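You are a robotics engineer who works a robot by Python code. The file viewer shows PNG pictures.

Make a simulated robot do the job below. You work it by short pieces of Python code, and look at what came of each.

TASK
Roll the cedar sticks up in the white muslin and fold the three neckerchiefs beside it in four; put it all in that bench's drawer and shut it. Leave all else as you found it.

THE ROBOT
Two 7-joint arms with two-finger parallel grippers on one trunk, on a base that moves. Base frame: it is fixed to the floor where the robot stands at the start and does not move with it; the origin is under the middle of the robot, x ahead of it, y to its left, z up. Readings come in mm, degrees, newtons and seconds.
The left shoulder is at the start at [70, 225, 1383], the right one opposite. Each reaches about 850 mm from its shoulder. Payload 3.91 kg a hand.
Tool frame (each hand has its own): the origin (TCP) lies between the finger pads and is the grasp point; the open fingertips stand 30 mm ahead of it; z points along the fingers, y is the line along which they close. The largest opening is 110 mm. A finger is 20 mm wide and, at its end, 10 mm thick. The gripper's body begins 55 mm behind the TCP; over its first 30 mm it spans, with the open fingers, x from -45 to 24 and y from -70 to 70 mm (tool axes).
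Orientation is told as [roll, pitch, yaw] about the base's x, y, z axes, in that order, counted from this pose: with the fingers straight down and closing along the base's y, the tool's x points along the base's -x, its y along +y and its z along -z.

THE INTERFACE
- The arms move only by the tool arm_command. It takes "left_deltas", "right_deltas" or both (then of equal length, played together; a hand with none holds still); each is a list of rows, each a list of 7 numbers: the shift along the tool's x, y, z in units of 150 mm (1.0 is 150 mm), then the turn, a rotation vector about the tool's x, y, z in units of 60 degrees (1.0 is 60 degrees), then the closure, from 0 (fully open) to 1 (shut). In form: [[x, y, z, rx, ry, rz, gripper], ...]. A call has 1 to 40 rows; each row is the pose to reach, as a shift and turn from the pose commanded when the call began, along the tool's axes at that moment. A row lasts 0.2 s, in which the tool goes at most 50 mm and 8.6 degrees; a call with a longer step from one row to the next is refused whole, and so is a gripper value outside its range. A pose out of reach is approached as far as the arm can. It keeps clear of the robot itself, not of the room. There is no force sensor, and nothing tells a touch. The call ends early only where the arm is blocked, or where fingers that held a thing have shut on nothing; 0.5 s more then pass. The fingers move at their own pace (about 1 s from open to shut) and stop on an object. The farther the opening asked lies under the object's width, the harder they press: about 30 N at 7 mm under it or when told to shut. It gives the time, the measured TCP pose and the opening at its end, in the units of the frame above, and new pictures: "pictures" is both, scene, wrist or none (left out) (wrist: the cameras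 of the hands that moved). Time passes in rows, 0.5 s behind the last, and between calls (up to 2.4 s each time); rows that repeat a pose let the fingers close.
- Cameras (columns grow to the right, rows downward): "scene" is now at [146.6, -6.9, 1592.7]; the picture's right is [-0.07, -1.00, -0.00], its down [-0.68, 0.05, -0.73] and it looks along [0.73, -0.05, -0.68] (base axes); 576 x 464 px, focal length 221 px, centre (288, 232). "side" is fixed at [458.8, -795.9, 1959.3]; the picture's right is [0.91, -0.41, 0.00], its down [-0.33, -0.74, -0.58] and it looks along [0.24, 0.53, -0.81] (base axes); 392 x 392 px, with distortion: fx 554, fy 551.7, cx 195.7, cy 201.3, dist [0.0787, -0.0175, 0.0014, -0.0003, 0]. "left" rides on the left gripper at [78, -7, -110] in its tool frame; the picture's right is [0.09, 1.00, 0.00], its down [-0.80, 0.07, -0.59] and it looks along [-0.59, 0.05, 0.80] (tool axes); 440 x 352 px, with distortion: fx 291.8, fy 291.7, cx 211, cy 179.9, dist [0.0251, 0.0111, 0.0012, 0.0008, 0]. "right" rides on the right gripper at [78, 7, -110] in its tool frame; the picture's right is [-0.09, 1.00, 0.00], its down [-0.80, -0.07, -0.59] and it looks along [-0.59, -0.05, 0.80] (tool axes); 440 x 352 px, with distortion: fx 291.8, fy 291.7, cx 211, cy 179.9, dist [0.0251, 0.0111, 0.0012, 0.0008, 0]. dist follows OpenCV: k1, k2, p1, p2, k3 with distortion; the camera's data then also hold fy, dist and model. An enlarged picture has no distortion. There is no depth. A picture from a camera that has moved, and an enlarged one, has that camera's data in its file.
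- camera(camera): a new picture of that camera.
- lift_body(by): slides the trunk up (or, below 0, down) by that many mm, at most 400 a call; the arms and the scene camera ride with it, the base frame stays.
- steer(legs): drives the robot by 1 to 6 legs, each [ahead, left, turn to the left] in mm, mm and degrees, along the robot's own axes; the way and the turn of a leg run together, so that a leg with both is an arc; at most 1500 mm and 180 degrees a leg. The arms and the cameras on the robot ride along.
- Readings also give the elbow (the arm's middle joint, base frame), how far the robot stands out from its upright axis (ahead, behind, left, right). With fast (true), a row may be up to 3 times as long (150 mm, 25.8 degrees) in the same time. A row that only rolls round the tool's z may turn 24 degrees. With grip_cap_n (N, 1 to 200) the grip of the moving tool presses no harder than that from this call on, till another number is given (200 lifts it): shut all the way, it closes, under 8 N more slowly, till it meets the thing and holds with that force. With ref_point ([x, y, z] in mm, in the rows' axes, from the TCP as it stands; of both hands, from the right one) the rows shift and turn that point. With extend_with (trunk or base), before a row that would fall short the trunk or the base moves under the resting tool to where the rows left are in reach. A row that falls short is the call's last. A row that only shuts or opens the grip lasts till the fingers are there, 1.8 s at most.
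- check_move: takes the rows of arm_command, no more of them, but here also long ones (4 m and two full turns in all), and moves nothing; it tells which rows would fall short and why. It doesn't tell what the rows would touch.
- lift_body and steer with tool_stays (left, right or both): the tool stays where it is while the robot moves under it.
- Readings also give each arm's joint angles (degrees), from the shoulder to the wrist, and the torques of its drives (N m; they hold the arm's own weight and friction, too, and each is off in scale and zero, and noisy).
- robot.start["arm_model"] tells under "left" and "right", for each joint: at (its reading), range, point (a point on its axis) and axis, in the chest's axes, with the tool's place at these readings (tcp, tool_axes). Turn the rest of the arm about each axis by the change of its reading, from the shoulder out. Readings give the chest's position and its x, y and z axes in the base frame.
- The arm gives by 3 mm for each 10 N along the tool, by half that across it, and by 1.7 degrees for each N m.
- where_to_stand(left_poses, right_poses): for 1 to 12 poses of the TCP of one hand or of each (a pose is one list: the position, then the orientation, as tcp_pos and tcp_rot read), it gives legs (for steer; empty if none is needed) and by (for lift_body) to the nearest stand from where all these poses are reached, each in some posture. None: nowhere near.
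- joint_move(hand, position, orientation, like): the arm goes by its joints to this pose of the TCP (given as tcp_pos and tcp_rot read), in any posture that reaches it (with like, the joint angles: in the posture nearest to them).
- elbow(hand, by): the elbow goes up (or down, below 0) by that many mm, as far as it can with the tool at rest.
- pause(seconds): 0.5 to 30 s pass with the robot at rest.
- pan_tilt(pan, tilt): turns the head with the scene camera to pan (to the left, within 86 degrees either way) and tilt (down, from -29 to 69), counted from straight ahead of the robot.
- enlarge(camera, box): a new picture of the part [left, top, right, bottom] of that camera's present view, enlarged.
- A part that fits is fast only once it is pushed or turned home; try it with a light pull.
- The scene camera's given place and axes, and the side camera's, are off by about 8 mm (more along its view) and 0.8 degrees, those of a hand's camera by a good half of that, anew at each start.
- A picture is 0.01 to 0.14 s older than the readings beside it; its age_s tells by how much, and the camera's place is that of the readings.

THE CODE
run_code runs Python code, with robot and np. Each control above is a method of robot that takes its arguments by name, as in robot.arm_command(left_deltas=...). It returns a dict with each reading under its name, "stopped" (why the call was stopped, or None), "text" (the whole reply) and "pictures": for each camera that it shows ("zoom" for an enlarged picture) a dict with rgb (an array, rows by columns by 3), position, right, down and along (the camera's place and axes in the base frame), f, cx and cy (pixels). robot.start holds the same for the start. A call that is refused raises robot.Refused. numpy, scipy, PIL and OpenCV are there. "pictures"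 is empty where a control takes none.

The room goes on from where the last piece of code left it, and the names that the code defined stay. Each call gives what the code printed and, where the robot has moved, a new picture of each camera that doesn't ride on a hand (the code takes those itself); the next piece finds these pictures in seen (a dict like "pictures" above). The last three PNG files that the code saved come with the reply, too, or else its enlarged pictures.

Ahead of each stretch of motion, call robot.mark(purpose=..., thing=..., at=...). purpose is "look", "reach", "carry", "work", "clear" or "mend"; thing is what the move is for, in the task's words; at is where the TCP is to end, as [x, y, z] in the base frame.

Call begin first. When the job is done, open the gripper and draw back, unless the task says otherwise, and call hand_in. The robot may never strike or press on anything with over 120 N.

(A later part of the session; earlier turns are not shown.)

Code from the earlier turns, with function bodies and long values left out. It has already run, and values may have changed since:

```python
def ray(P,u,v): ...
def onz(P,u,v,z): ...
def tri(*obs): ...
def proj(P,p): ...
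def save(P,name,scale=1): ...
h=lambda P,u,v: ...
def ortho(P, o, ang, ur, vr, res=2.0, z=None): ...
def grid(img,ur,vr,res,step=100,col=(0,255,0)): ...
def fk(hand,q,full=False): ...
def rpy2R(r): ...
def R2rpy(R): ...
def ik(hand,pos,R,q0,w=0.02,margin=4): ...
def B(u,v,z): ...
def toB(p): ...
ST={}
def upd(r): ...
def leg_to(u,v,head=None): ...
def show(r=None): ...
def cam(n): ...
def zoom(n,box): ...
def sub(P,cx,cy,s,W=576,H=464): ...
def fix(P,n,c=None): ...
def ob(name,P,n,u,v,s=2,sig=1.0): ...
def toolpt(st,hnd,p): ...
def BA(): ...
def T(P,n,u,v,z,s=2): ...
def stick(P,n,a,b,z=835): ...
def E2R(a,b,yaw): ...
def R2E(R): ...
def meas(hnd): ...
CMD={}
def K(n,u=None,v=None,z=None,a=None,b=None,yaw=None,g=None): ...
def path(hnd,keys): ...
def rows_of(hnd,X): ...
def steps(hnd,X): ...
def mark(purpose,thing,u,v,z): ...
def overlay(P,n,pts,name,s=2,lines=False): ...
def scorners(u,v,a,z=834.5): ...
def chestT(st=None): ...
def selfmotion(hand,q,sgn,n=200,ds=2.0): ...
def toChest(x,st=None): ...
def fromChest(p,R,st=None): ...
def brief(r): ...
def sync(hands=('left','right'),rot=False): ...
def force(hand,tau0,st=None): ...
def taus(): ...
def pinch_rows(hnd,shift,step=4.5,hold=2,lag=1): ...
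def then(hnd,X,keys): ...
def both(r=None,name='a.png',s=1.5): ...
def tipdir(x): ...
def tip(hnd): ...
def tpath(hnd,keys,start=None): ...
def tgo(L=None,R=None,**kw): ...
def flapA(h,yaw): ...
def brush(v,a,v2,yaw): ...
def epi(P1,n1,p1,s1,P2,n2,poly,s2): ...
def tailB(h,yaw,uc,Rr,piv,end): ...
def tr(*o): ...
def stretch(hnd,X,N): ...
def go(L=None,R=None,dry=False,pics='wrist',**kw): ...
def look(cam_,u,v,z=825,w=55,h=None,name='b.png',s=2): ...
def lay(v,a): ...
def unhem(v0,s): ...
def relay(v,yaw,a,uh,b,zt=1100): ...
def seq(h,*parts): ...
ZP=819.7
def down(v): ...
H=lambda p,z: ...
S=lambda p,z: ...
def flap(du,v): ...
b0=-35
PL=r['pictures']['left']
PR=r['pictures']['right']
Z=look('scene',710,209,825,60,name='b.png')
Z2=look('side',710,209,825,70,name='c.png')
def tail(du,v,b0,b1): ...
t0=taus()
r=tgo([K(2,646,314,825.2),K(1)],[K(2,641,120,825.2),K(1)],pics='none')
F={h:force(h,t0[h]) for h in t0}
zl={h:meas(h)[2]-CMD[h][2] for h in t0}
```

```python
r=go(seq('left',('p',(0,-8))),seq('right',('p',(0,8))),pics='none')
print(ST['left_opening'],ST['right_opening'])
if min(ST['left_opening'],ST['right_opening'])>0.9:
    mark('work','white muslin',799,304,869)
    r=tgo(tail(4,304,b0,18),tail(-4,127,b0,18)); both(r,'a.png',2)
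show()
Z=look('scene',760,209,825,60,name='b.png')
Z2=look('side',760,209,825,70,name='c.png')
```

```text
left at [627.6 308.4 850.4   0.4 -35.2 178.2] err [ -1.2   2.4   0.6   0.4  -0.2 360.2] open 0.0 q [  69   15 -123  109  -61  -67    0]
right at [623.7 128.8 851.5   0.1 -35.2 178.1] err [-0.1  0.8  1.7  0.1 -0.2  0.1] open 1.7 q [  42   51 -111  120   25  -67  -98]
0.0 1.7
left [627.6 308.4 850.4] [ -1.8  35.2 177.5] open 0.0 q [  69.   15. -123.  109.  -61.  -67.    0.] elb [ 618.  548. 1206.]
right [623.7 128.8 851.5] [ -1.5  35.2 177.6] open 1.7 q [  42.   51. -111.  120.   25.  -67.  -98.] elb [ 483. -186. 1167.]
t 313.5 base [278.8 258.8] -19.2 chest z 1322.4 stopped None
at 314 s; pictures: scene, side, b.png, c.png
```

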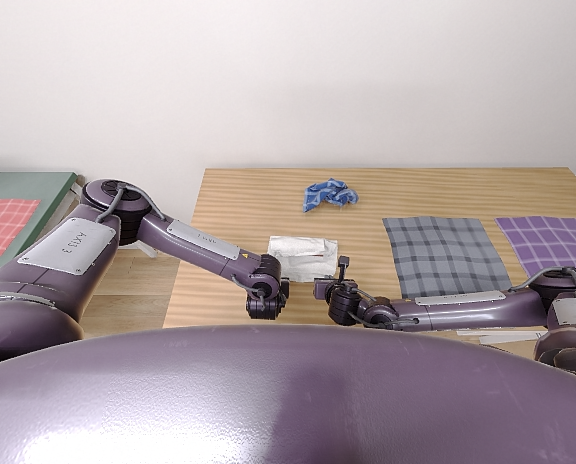

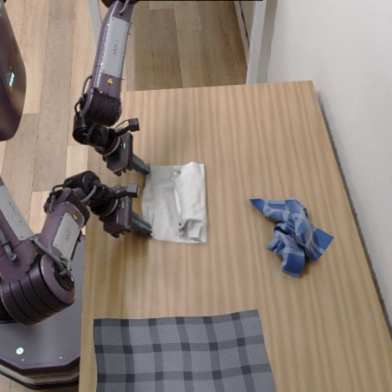

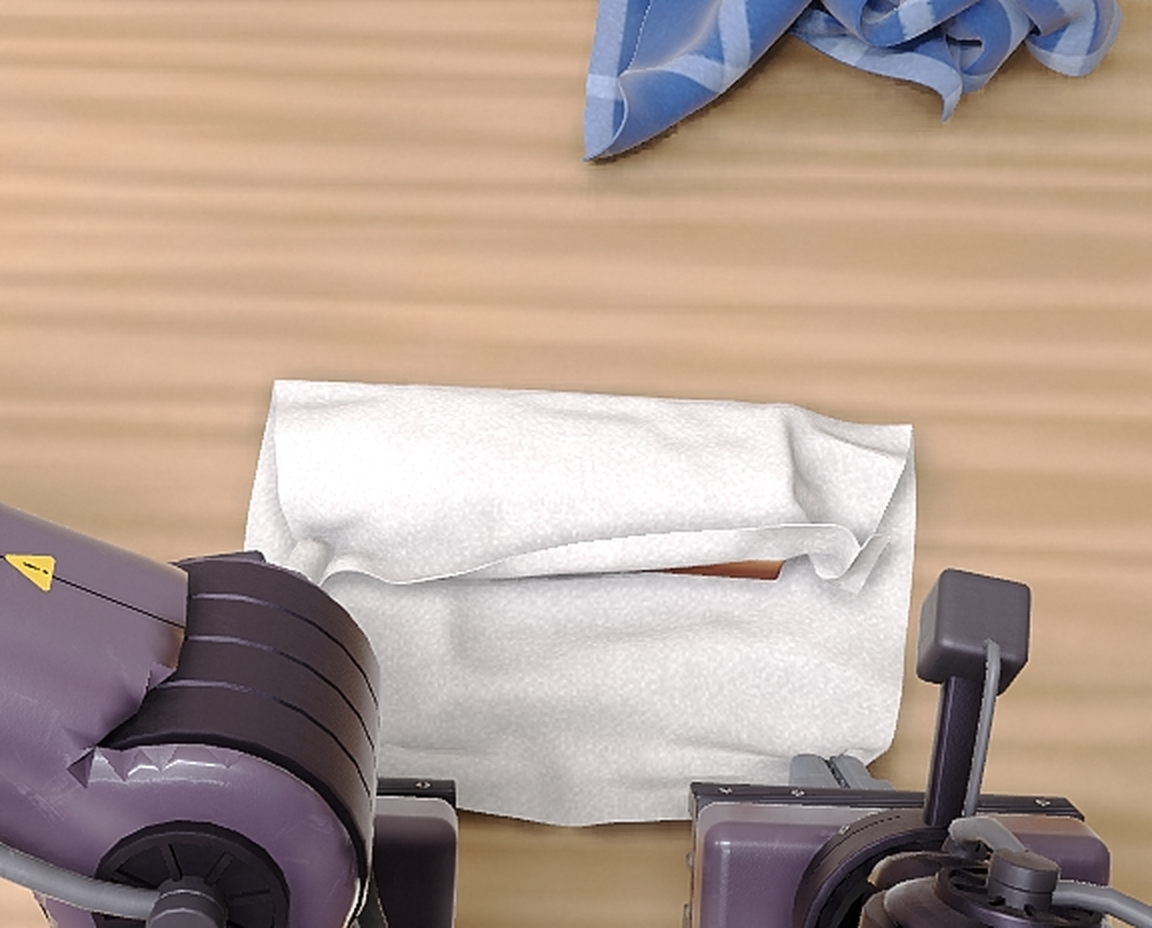

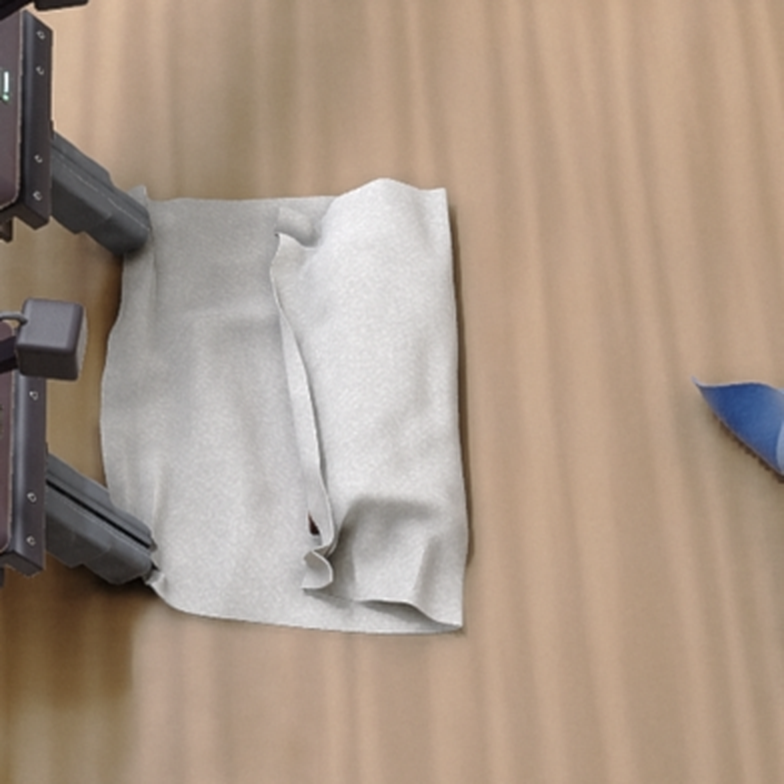

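```python
mark('mend','white muslin',639,305,851)
XL=seq('left',('t',[K(2,645,308,834,0,-29,g=10),K(3,647,313,833,0,-18,g=25),K(2,647,313,822.3),K(1)]),('p',(0,-8)))
r=go(XL,None,pics='none')
print(ST['left_opening'],ST['right_opening'])
if min(ST['left_opening'],ST['right_opening'])>0.9:
    mark('work','white muslin',799,304,869)
    r=tgo(tail(4,304,-18,18),tail(-4,127,b0,18))
both(None,'a.png',2)
show()
Z=look('scene',760,209,825,60,name='b.png')
Z2=look('side',760,209,825,70,name='c.png')
```

```text
left at [637.  305.9 852.7   0.3 -18.1 178. ] err [ -0.7   0.9   1.9   0.3  -0.1 360. ] open 2.3 q [  73   19 -117  107  -61  -43   -8]
2.3 1.7
left at [801.1 302.6 867.1   0.   18.  177.8] err [  1.9  -1.4  -1.4   0.    0.  359.8] open 2.3 q [  76  -12 -127   26  -75   35  -51]
right at [791.1 127.4 868.6  -0.2  17.9 178.1] err [-0.2  0.4  0.1 -0.2 -0.1  0.1] open 1.7 q [  79    9 -117   50  -74   22  -46]
left [801.1 302.6 867.1] [  0.7 -18.  177.7] open 2.3 q [  76.  -12. -127.   26.  -75.   35.  -51.] elb [ 627.  408. 1240.]
right [791.1 127.4 868.6] [  0.8 -17.9 177.9] open 1.7 q [  79.    9. -117.   50.  -74.   22.  -46.] elb [ 642.    2. 1259.]
t 322.3 base [278.8 258.7] -19.2 chest z 1323.2 stopped None
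at 323 s; pictures: scene, side, a.png, b.png, c.png
```

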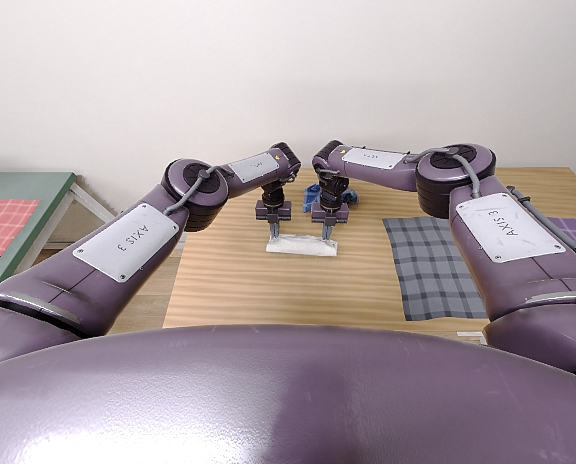

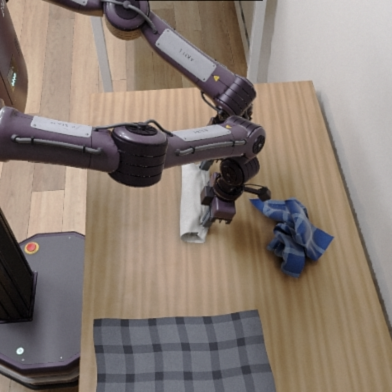

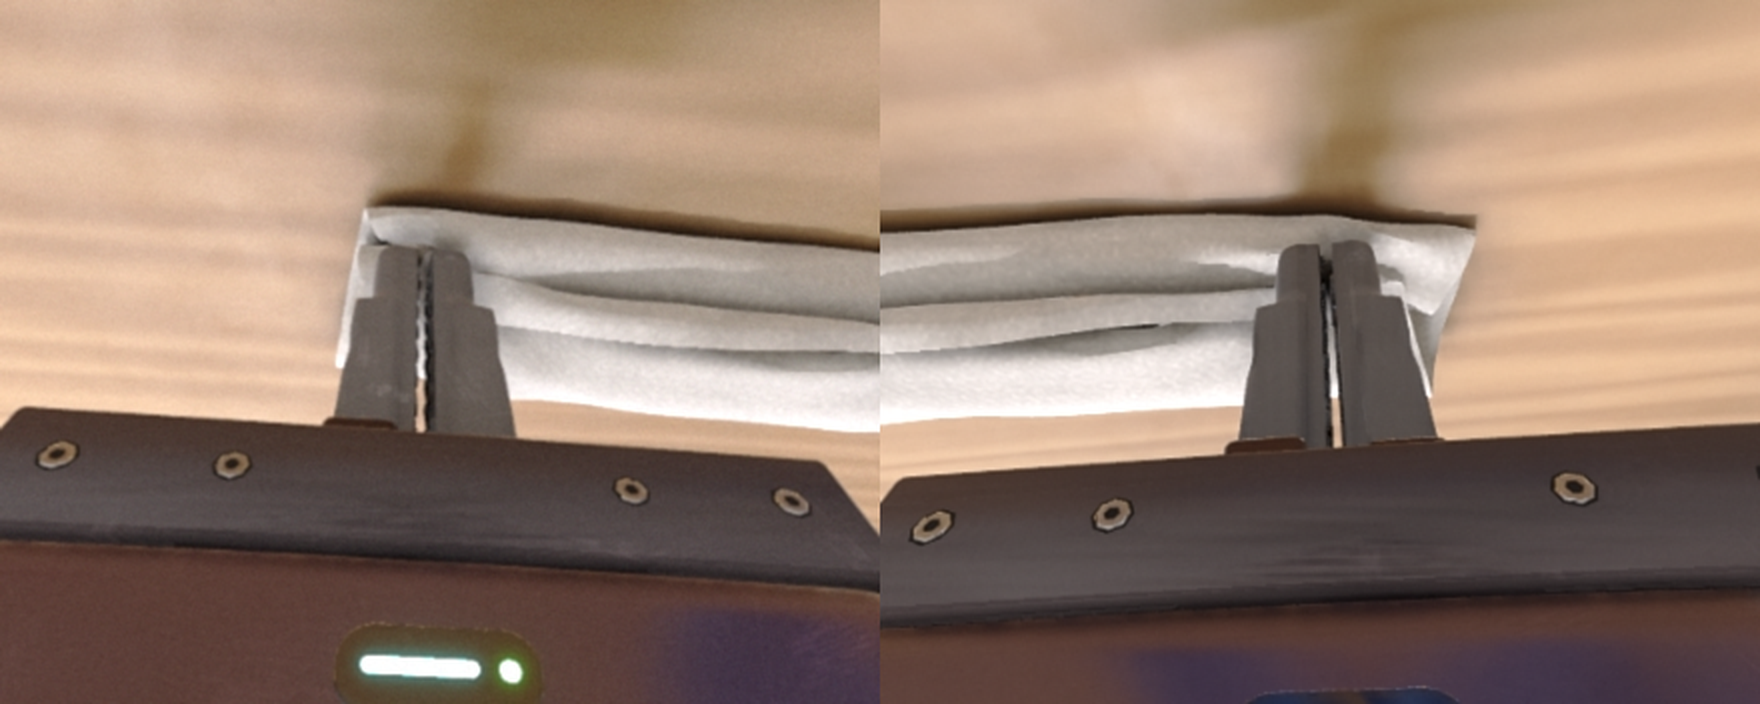

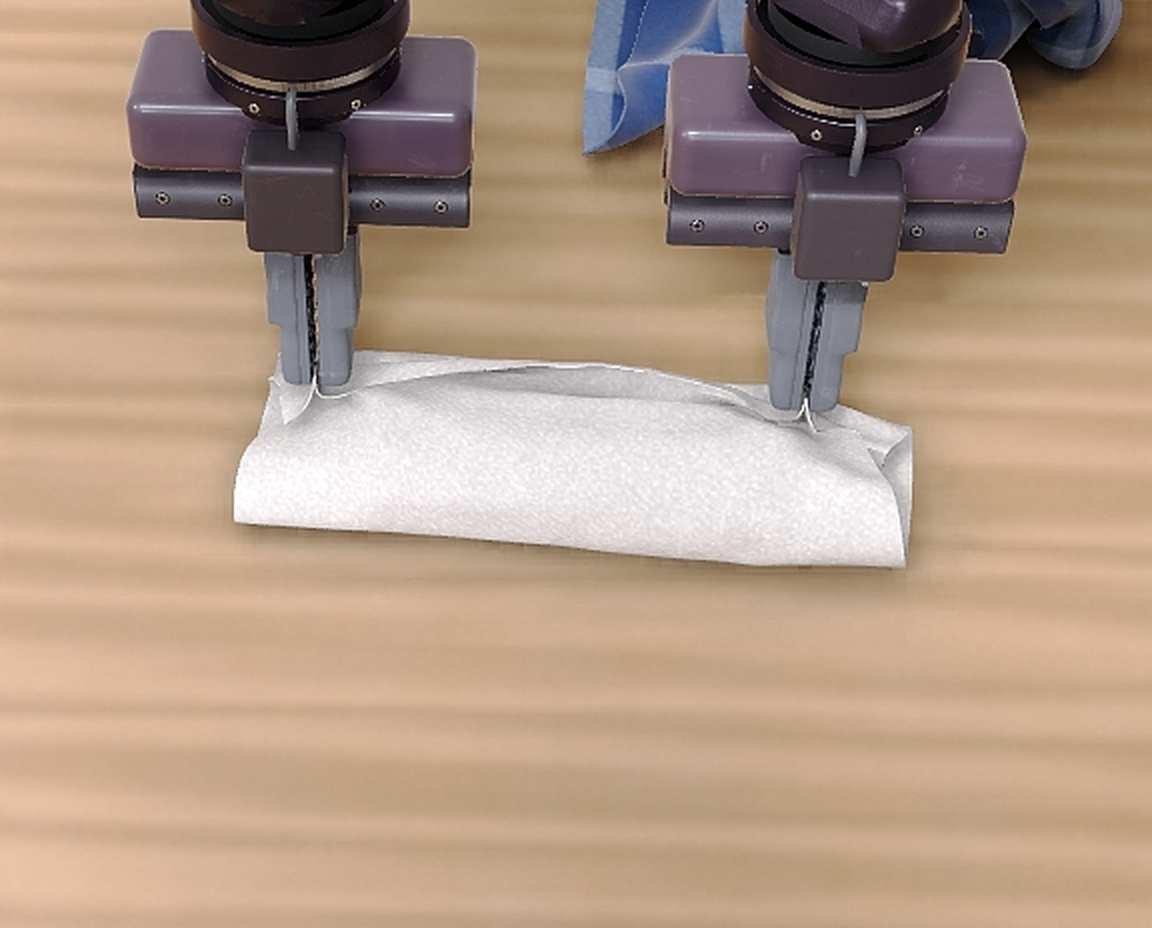

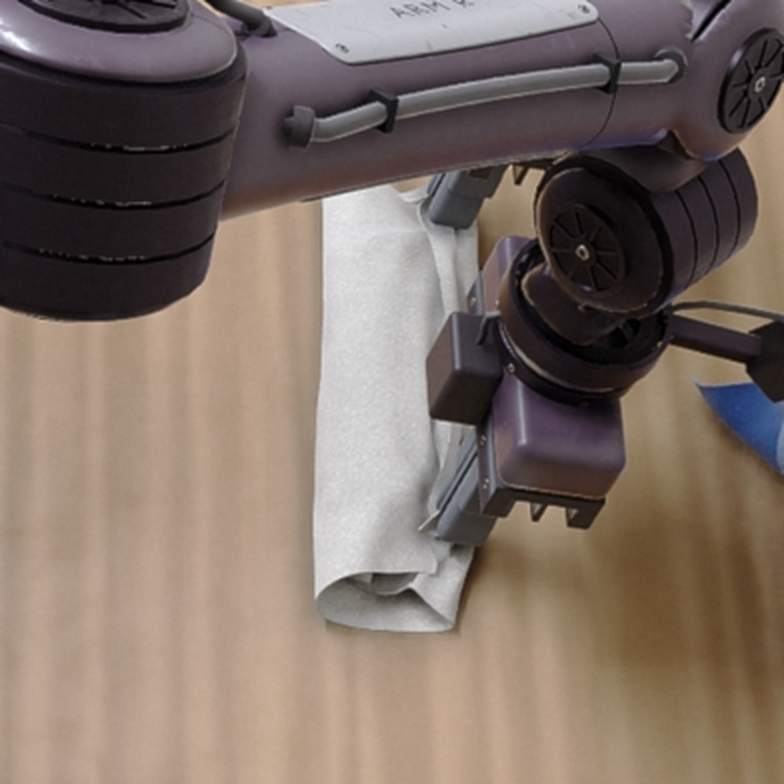

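```python
kL=[K(3,797,304,833,0,19),K(2,800,304,831,0,19,g=16),K(3,818,306,831,0,14,g=20),K(4,835,312,880,0,0)]
kR=[K(3,789,127,833,0,22),K(2,792,127,831,0,22,g=16),K(3,810,125,831,0,15,g=20),K(4,825,105,880,0,0)]
tgo(kL,kR,dry=True)
mark('clear','white muslin',835,312,910)
r=tgo(kL,kR); both(r,'a.png',2); show()
PL=r['pictures']['left']; PR=r['pictures']['right']
Z=look('scene',770,209,825,60,name='b.png')
Z2=look('side',770,209,825,70,name='c.png')
```

```text
12 rows {'left': (np.float64(17.6), np.float64(4.7)), 'right': (np.float64(18.7), np.float64(5.0))}
every row is in reach
left at [835.3 311.9 909.6  -0.    0.  178.1] err [  0.3  -0.1  -0.4  -0.    0.  360.1] open 19.1 q [  89    6 -122   63  -60   13  -31]
right at [824.9 105.8 910.8  -0.3  -0.2 177.9] err [-0.1  0.8  0.8 -0.3 -0.2 -0.1] open 18.5 q [  87   24 -114   74  -65    4  -37]
left [835.3 311.9 909.6] [  0.    0.  178.1] open 19.1 q [  89.    6. -122.   63.  -60.   13.  -31.] elb [ 649.  496. 1307.]
right [824.9 105.8 910.8] [  0.3   0.2 177.9] open 18.5 q [  87.   24. -114.   74.  -65.    4.  -37.] elb [ 630.  -73. 1299.]
t 325.5 base [278.7 258.7] -19.2 chest z 1321.4 stopped None
at 325 s; pictures: scene, side, a.png, b.png, c.png
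```

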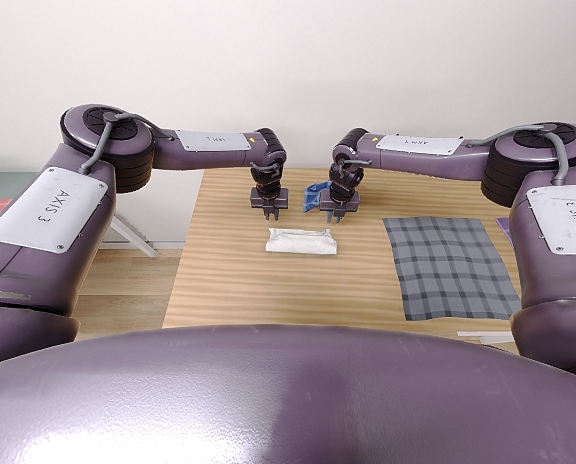

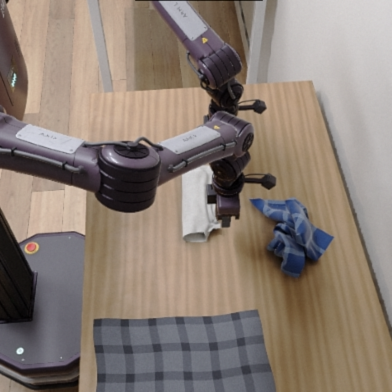

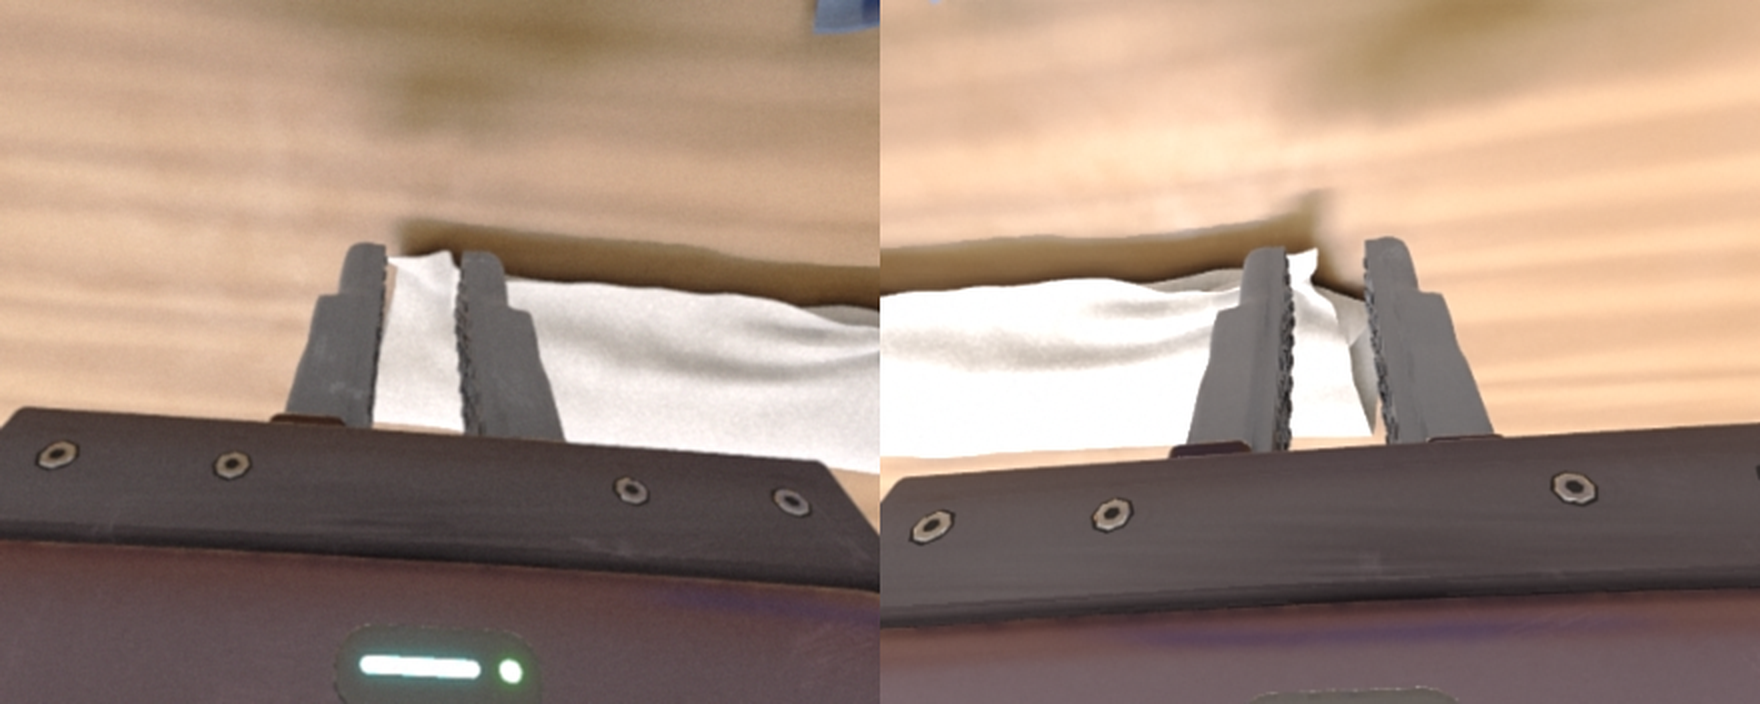

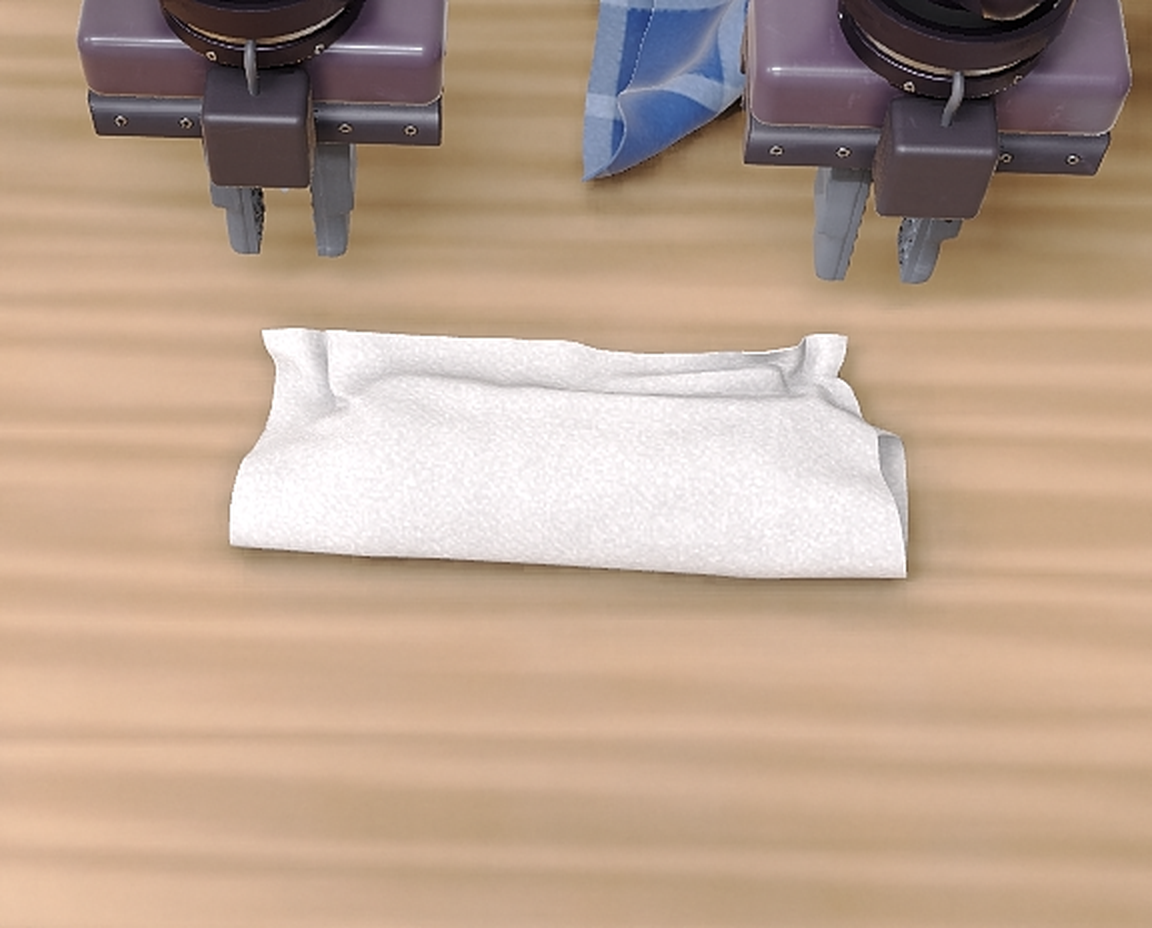

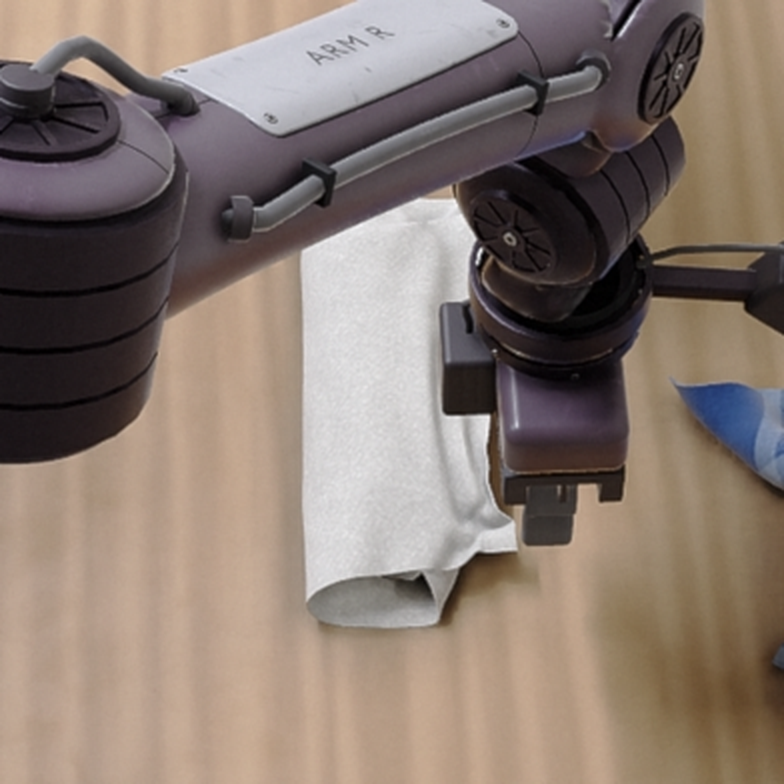

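```python
print('roll',[T(Z,'scene',*p) for p in [(230,546,826),(906,576,826),(262,330,840),(846,336,840),(570,341,840),(560,565,826)]])
mark('reach','gray neckerchief',746,-217,910)
r=upd(robot.steer(legs=[leg_to(190,-270)])); sync(rot=True); show()
P=cam('scene'); save(P,'s.png',2)
Z=look('scene',700,-270,821,85,name='b.png')
```

```text
roll [array([736.9, 334.4, 826. ]), array([727.5,  93.3, 826. ]), array([819.4, 326.4, 840. ]), array([818.9, 108.9, 840. ]), array([815.7, 211.6, 840. ]), array([730.5, 216.2, 826. ])]
left [ 745.2 -215.1  909.5] [  0.   -0.1 177.6] open 19.1 q [  89.    6. -122.   63.  -60.   13.  -31.] elb [ 561.  -28. 1307.]
right [ 733.2 -420.9  910.3] [  0.1   0.1 177.4] open 18.5 q [  87.   24. -114.   74.  -65.    4.  -37.] elb [ 537. -597. 1298.]
t 329.3 base [ 190.3 -264.2] -19.7 chest z 1321.4 stopped None
at 329 s; pictures: scene, side, s.png, b.png
```

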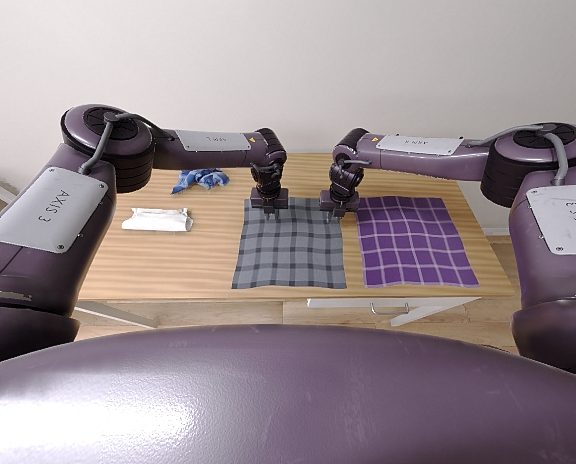

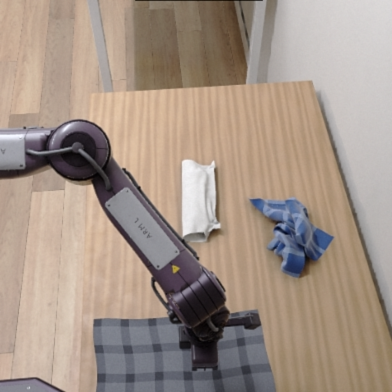

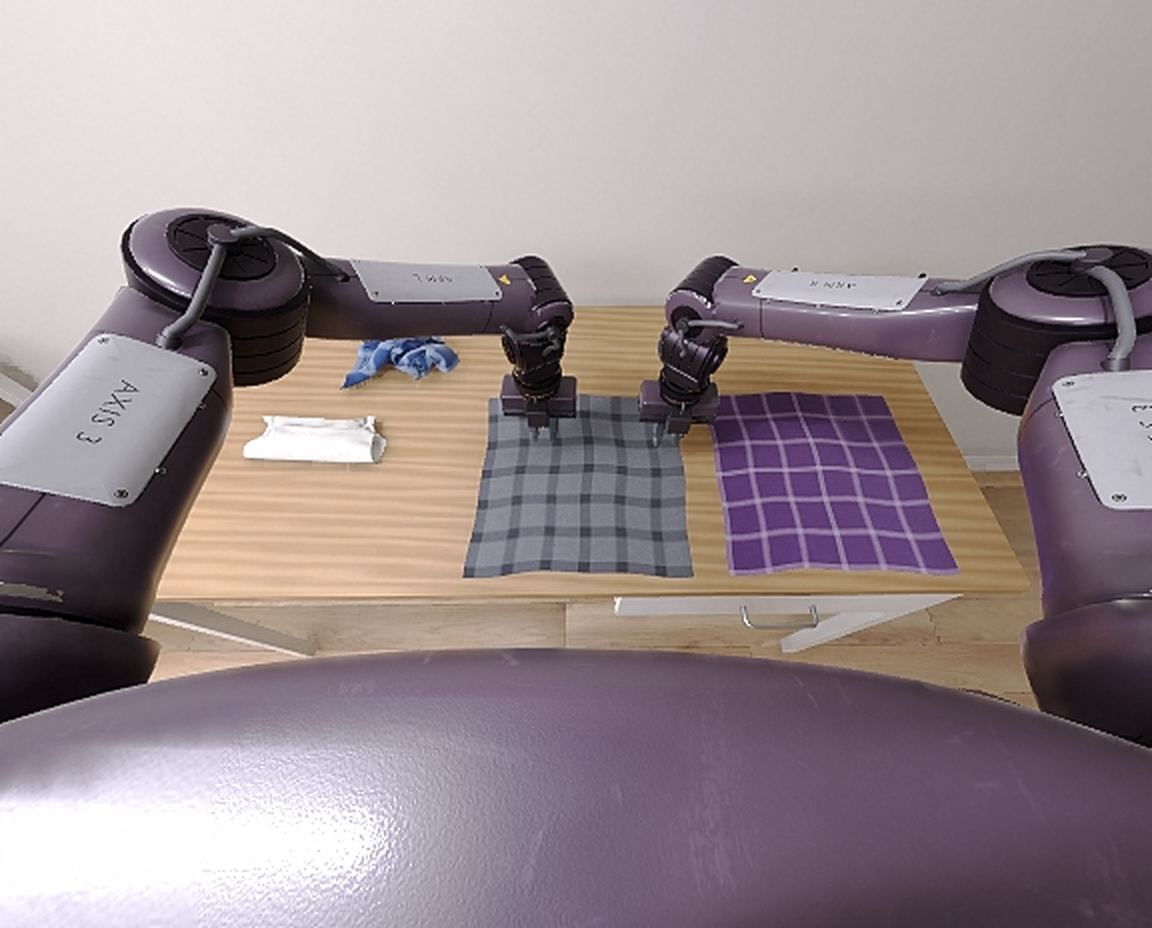

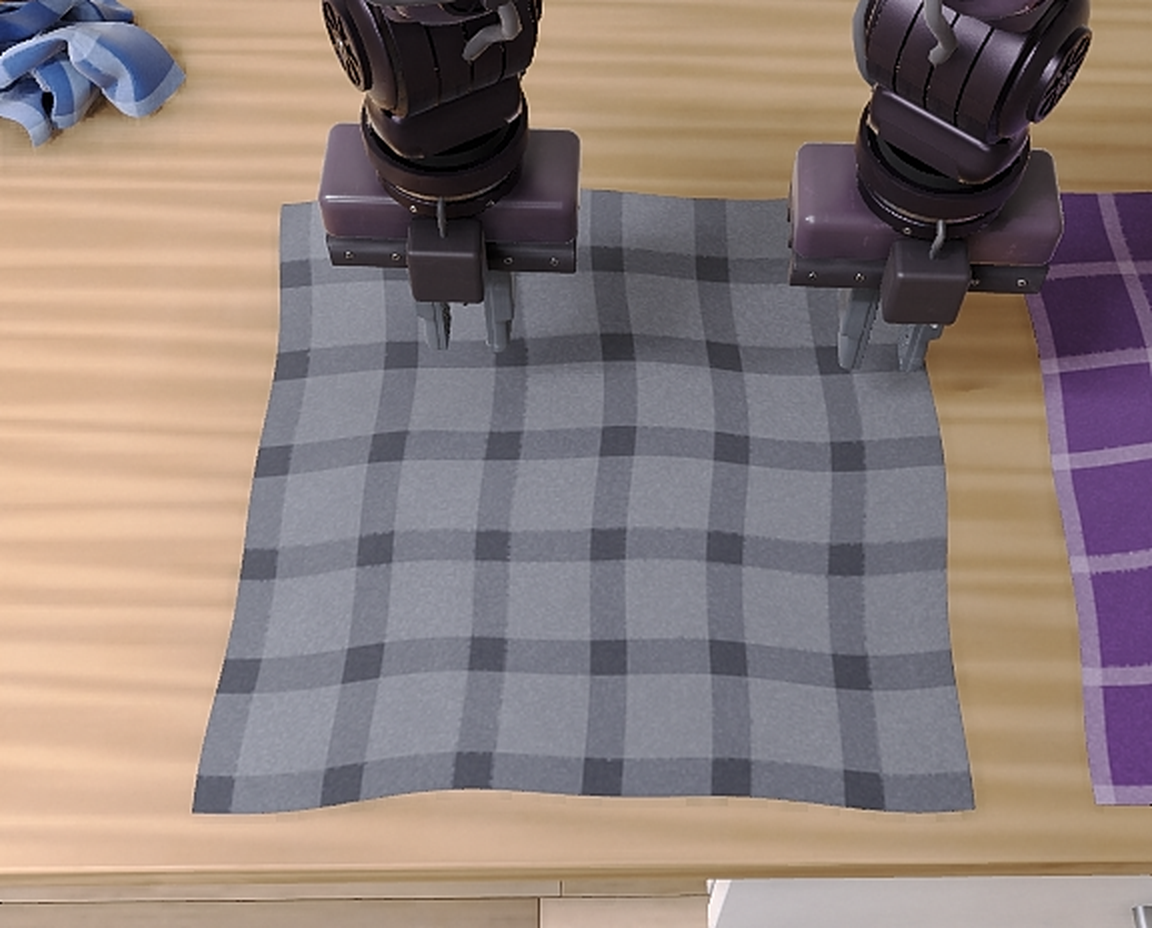

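```python
for n,p in dict(NL=(193,812),NR=(975,810),FL=(282,205),mL=(256,477),mR=(946,474),mid=(599,457),nmid=(583,793),fmid=(597,190)).items(): print(n,T(Z,'scene',*p,821),T(Z,'scene',*p,828))
Zp=look('scene',690,-680,821,80,name='b.png')
Zd=look('scene',500,-580,760,100,name='c.png')
Pd1=Zd
```

```text
NL [517.6 -89.7 821. ] [515.5 -91.5 828. ]
NR [ 519.3 -453.4  821. ] [ 517.2 -451.6  828. ]
FL [878.8 -93.5 821. ] [873.1 -95.3 828. ]
mL [695.7 -98.9 821. ] [ 691.8 -100.6  828. ]
mR [ 697.9 -462.   821. ] [ 694.  -460.1  828. ]
mid [ 708.  -279.5  821. ] [ 704.  -279.4  828. ]
nmid [ 527.  -271.2  821. ] [ 524.8 -271.2  828. ]
fmid [ 890.2 -279.2  821. ] [ 884.3 -279.1  828. ]
at 329 s; pictures: b.png, c.png
```

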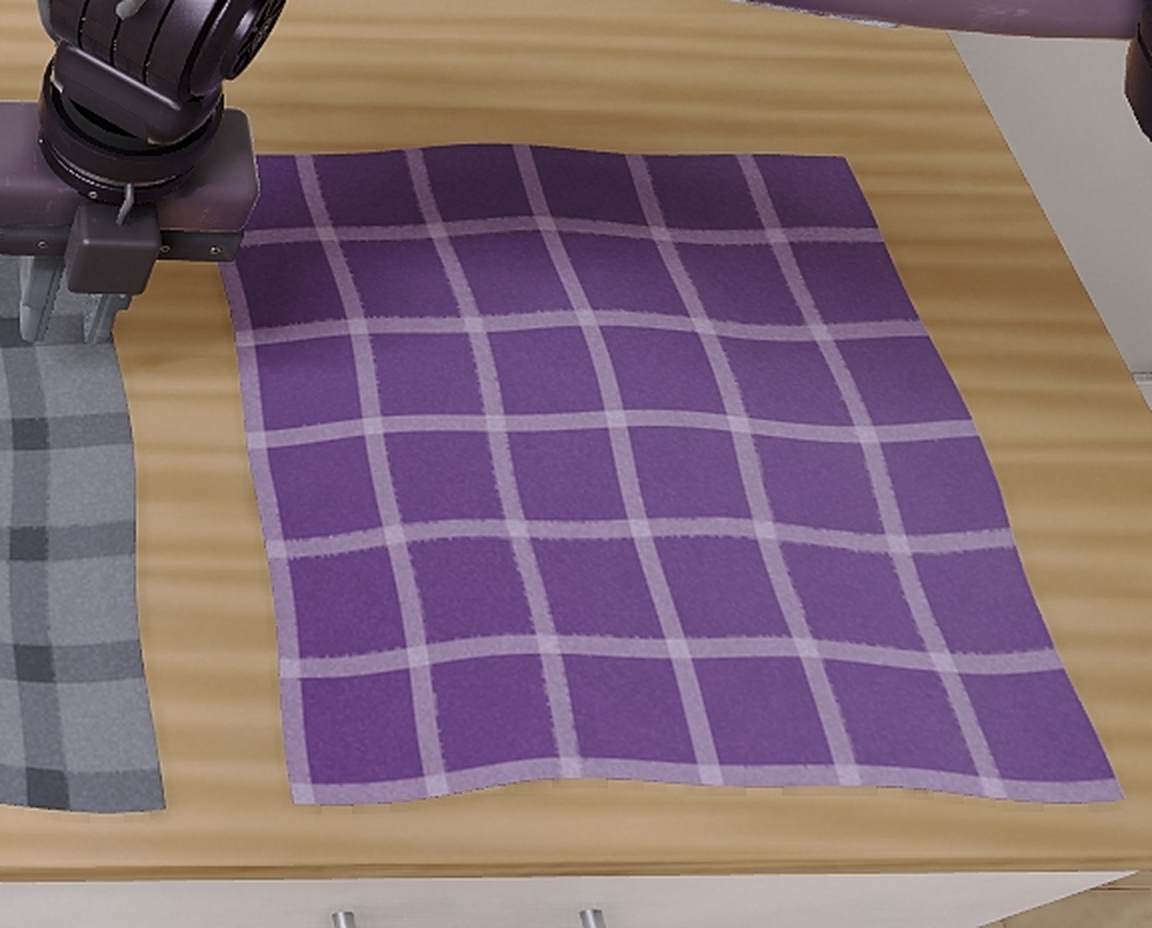

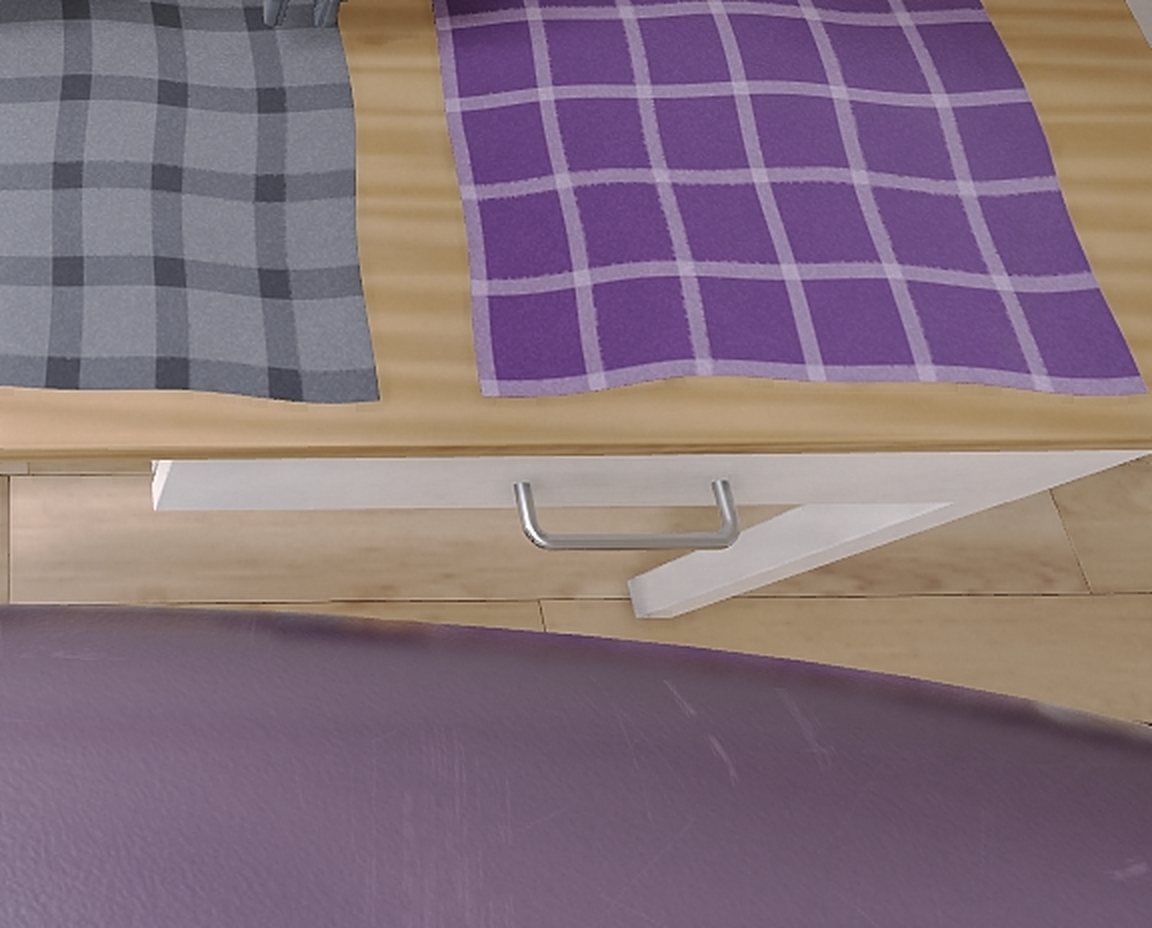

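```python
def lay1(v,ue,b1=-40,top=1005):
    # from the pinch: lift, then lay toward the robot; trailing edge ends near ue
    return [K(2,None,v,845),K(4,ue-20,v,950),K(3,ue+22,v,top),K(3,ue+8,v,top-15,0,-3),K(3,ue-27,v,top-31,0,-10),K(3,ue-82,v,920,0,-21),K(3,ue-138,v,862,0,b1+6),K(3,ue-164,v,834,0,b1)]
kL=[K(12,699,-108,840,0,0,-90,28),K(2,697,-107,831)]
kR=[K(12,699,-453,840,0,0,90,28),K(2,698,-454,831)]
XL=seq('left',('t',kL),('t',[K(2,z=ZP),K(1)]),('p',(0,0)),('t',lay1(-105,775)))
XR=seq('right',('t',kR),('t',[K(2,z=ZP),K(1)]),('p',(0,0)),('t',lay1(-456,775)))
go(XL,XR,dry=True)
mark('reach','gray neckerchief',697,-107,861)
r=tgo(kL,kR); both(r,'a.png',2); show()
PL=r['pictures']['left']; PR=r['pictures']['right']
```

```text
stretched to 68
(sub-sampled from 68 )
40 rows {'left': (np.float64(48.9), np.float64(16.4)), 'right': (np.float64(48.6), np.float64(15.5))}
every row is in reach
stretched to 20
left at [ 696.4 -106.1  860.5   -0.1   -0.2  -90.2] err [-0.6  0.9 -0.5 -0.1 -0.2 -0.2] open 28.4 q [  75   30 -105   77  -65   -8   48]
right at [ 697.7 -453.7  861.    -0.     0.1   90.2] err [-0.3  0.3  0.  -0.   0.1  0.2] open 27.4 q [  72   33 -100   76  -67  -10   42]
left [ 696.4 -106.1  860.5] [  0.2  -0.1 -90.2] open 28.4 q [  75.   30. -105.   77.  -65.   -8.   48.] elb [ 520.   91. 1248.]
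right [ 697.7 -453.7  861. ] [ 0.1  0.  90.2] open 27.4 q [  72.   33. -100.   76.  -67.  -10.   42.] elb [ 505. -639. 1239.]
t 333.7 base [ 190.4 -264.3] -19.6 chest z 1321.5 stopped None
at 334 s; pictures: scene, side, a.png
```

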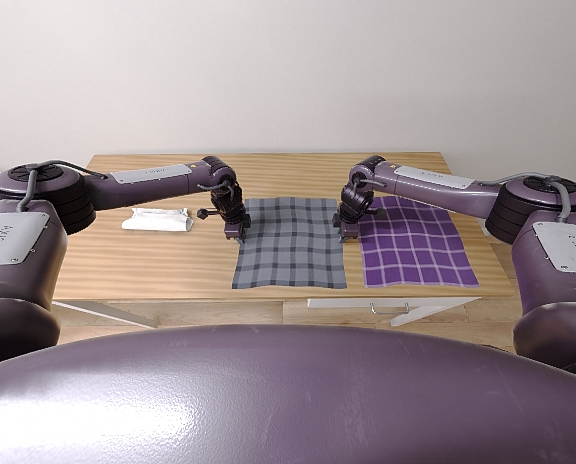

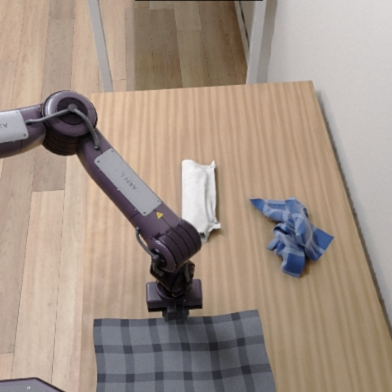

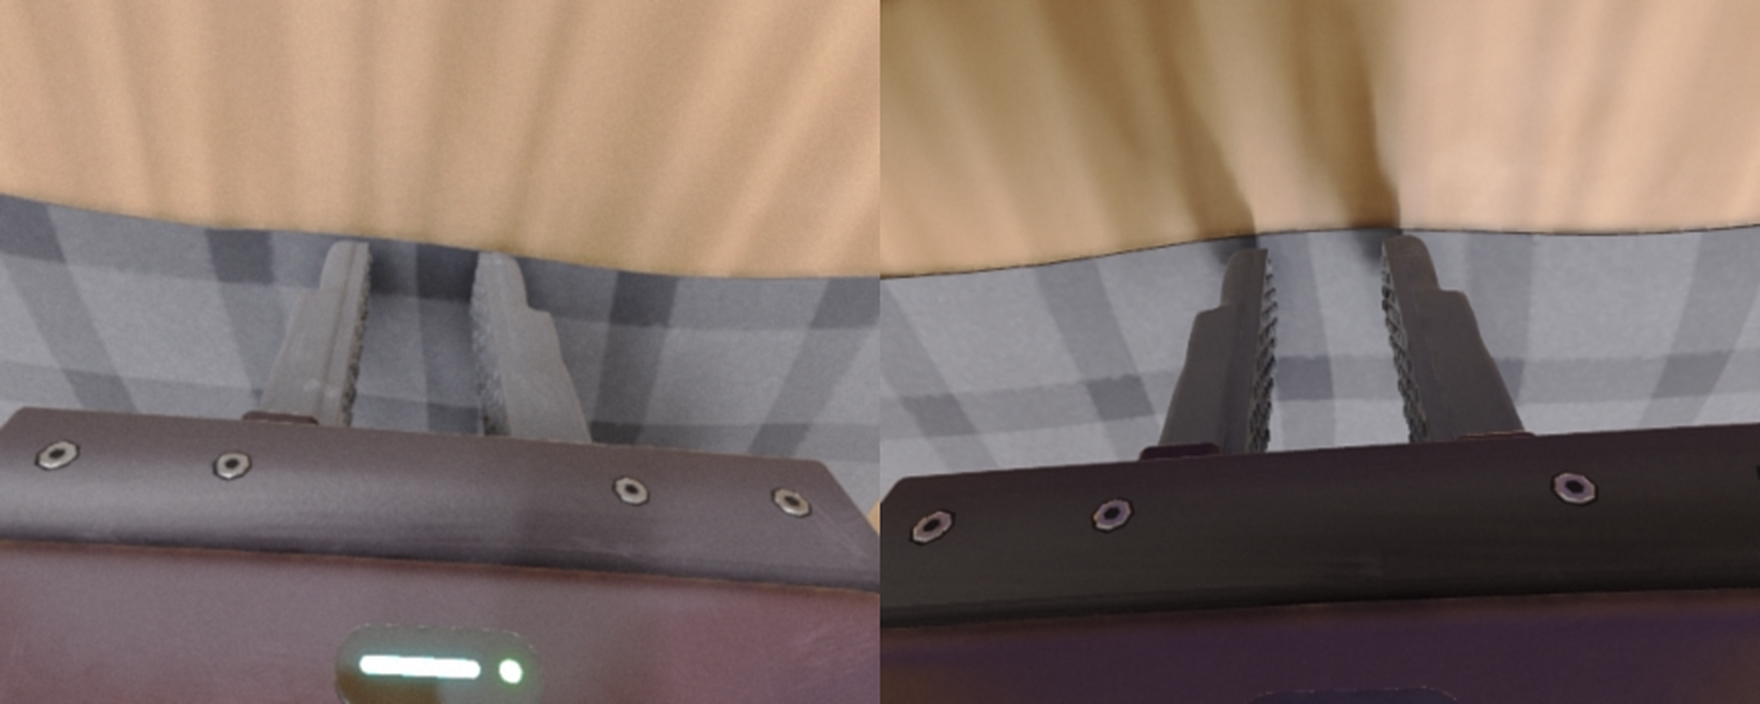

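```python
print(tr((PL,'left',418,243,2),(Z,'scene',256,477,2)), T(PL,'left',418,243,821))
print(tr((PR,'right',420,231,2),(Z,'scene',946,474,2)), T(PR,'right',420,231,821))
Z1=look('scene',700,-270,821,85,name='b.png')
```

```text
(array([695.1, -99.4, 822.6]), array([0.3, 0.3])) [ 695.4 -100.3  821. ]
(array([ 702.9, -462.4,  815.8]), array([2.2, 2.2])) [ 704.4 -463.2  821. ]
at 334 s; pictures: b.png
```

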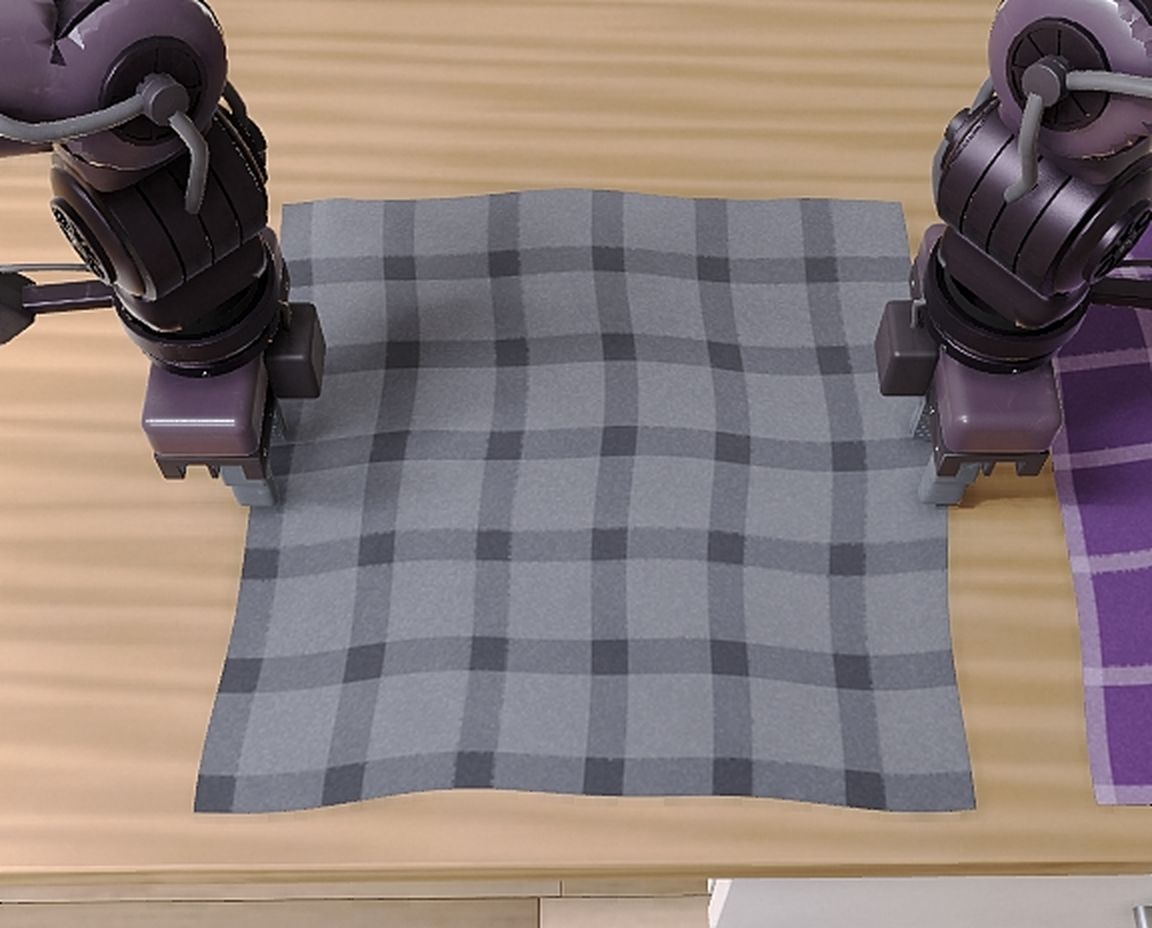

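```python
Zr=zoom('right',[100,70,340,230]); 
overlay(Zr,'right',[(u,-462,821) for u in (638,668,698,728,758)],'a.png')
print(T(Z1,'scene',901,203,821),T(Z1,'scene',912,470,821),T(Z1,'scene',863,472,821),Zr['rgb'].shape)
```

```text
[ 880.5 -457.4  821. ] [ 700.2 -443.8  821. ] [ 698.9 -417.8  821. ] (351, 440, 3)
at 334 s; pictures: a.png
```

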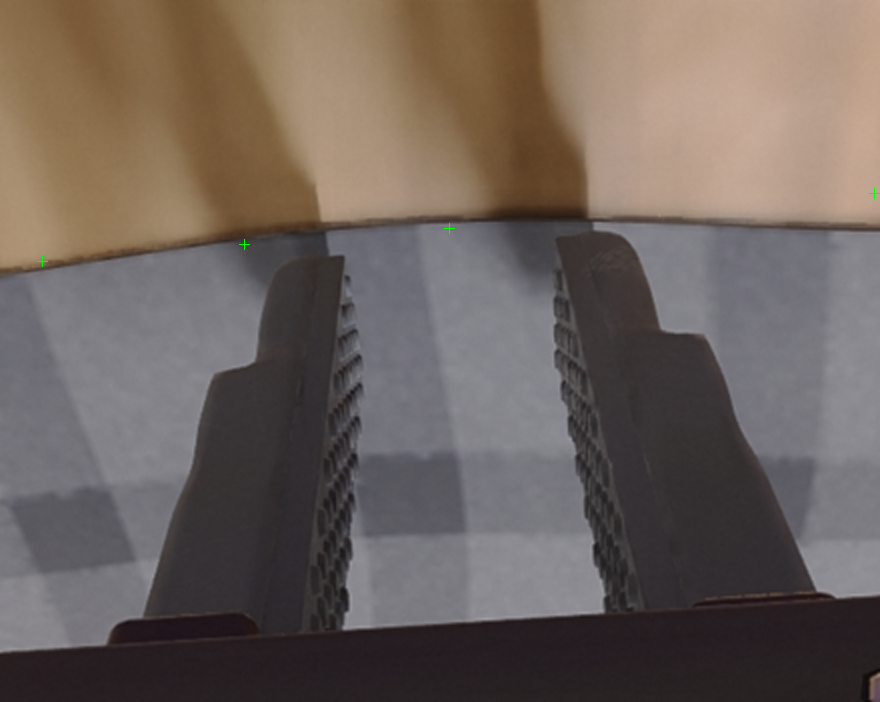

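```python
XL=seq('left',('t',[K(2,695.5,-108,ZP),K(1)]),('p',(0,0)))
XR=seq('right',('t',[K(2,703,-454,ZP),K(1)]),('p',(0,0)))
mark('reach','gray neckerchief',695.5,-108,850)
r=go(XL,XR,pics='none')
print(ST['left_opening'],ST['right_opening'])
if min(ST['left_opening'],ST['right_opening'])>0.9:
    mark('work','gray neckerchief',795,-105,1040)
    r=tgo([K(2,697,-107,845),K(4,745,-106,950),K(3,795,-106,1012)],[K(2,703,-455,845),K(4,745,-456,950),K(3,795,-456,1012)])
both(None,'a.png',2)
Z1=look('scene',780,-280,920,100,name='b.png')
```

```text
left at [ 695.6 -107.3  851.7   -0.3   -0.3  -89.9] err [ 0.1  0.7  2.  -0.3 -0.3  0.1] open 0.0 q [  74   29 -105   76  -64   -8   47]
right at [ 702.8 -452.8  851.8    0.2   -0.2   90.3] err [-0.2  1.2  2.1  0.2 -0.2  0.3] open 0.0 q [  71   32 -100   74  -66  -10   40]
0.0 0.0
at 338 s; pictures: scene, side, a.png, b.png
```

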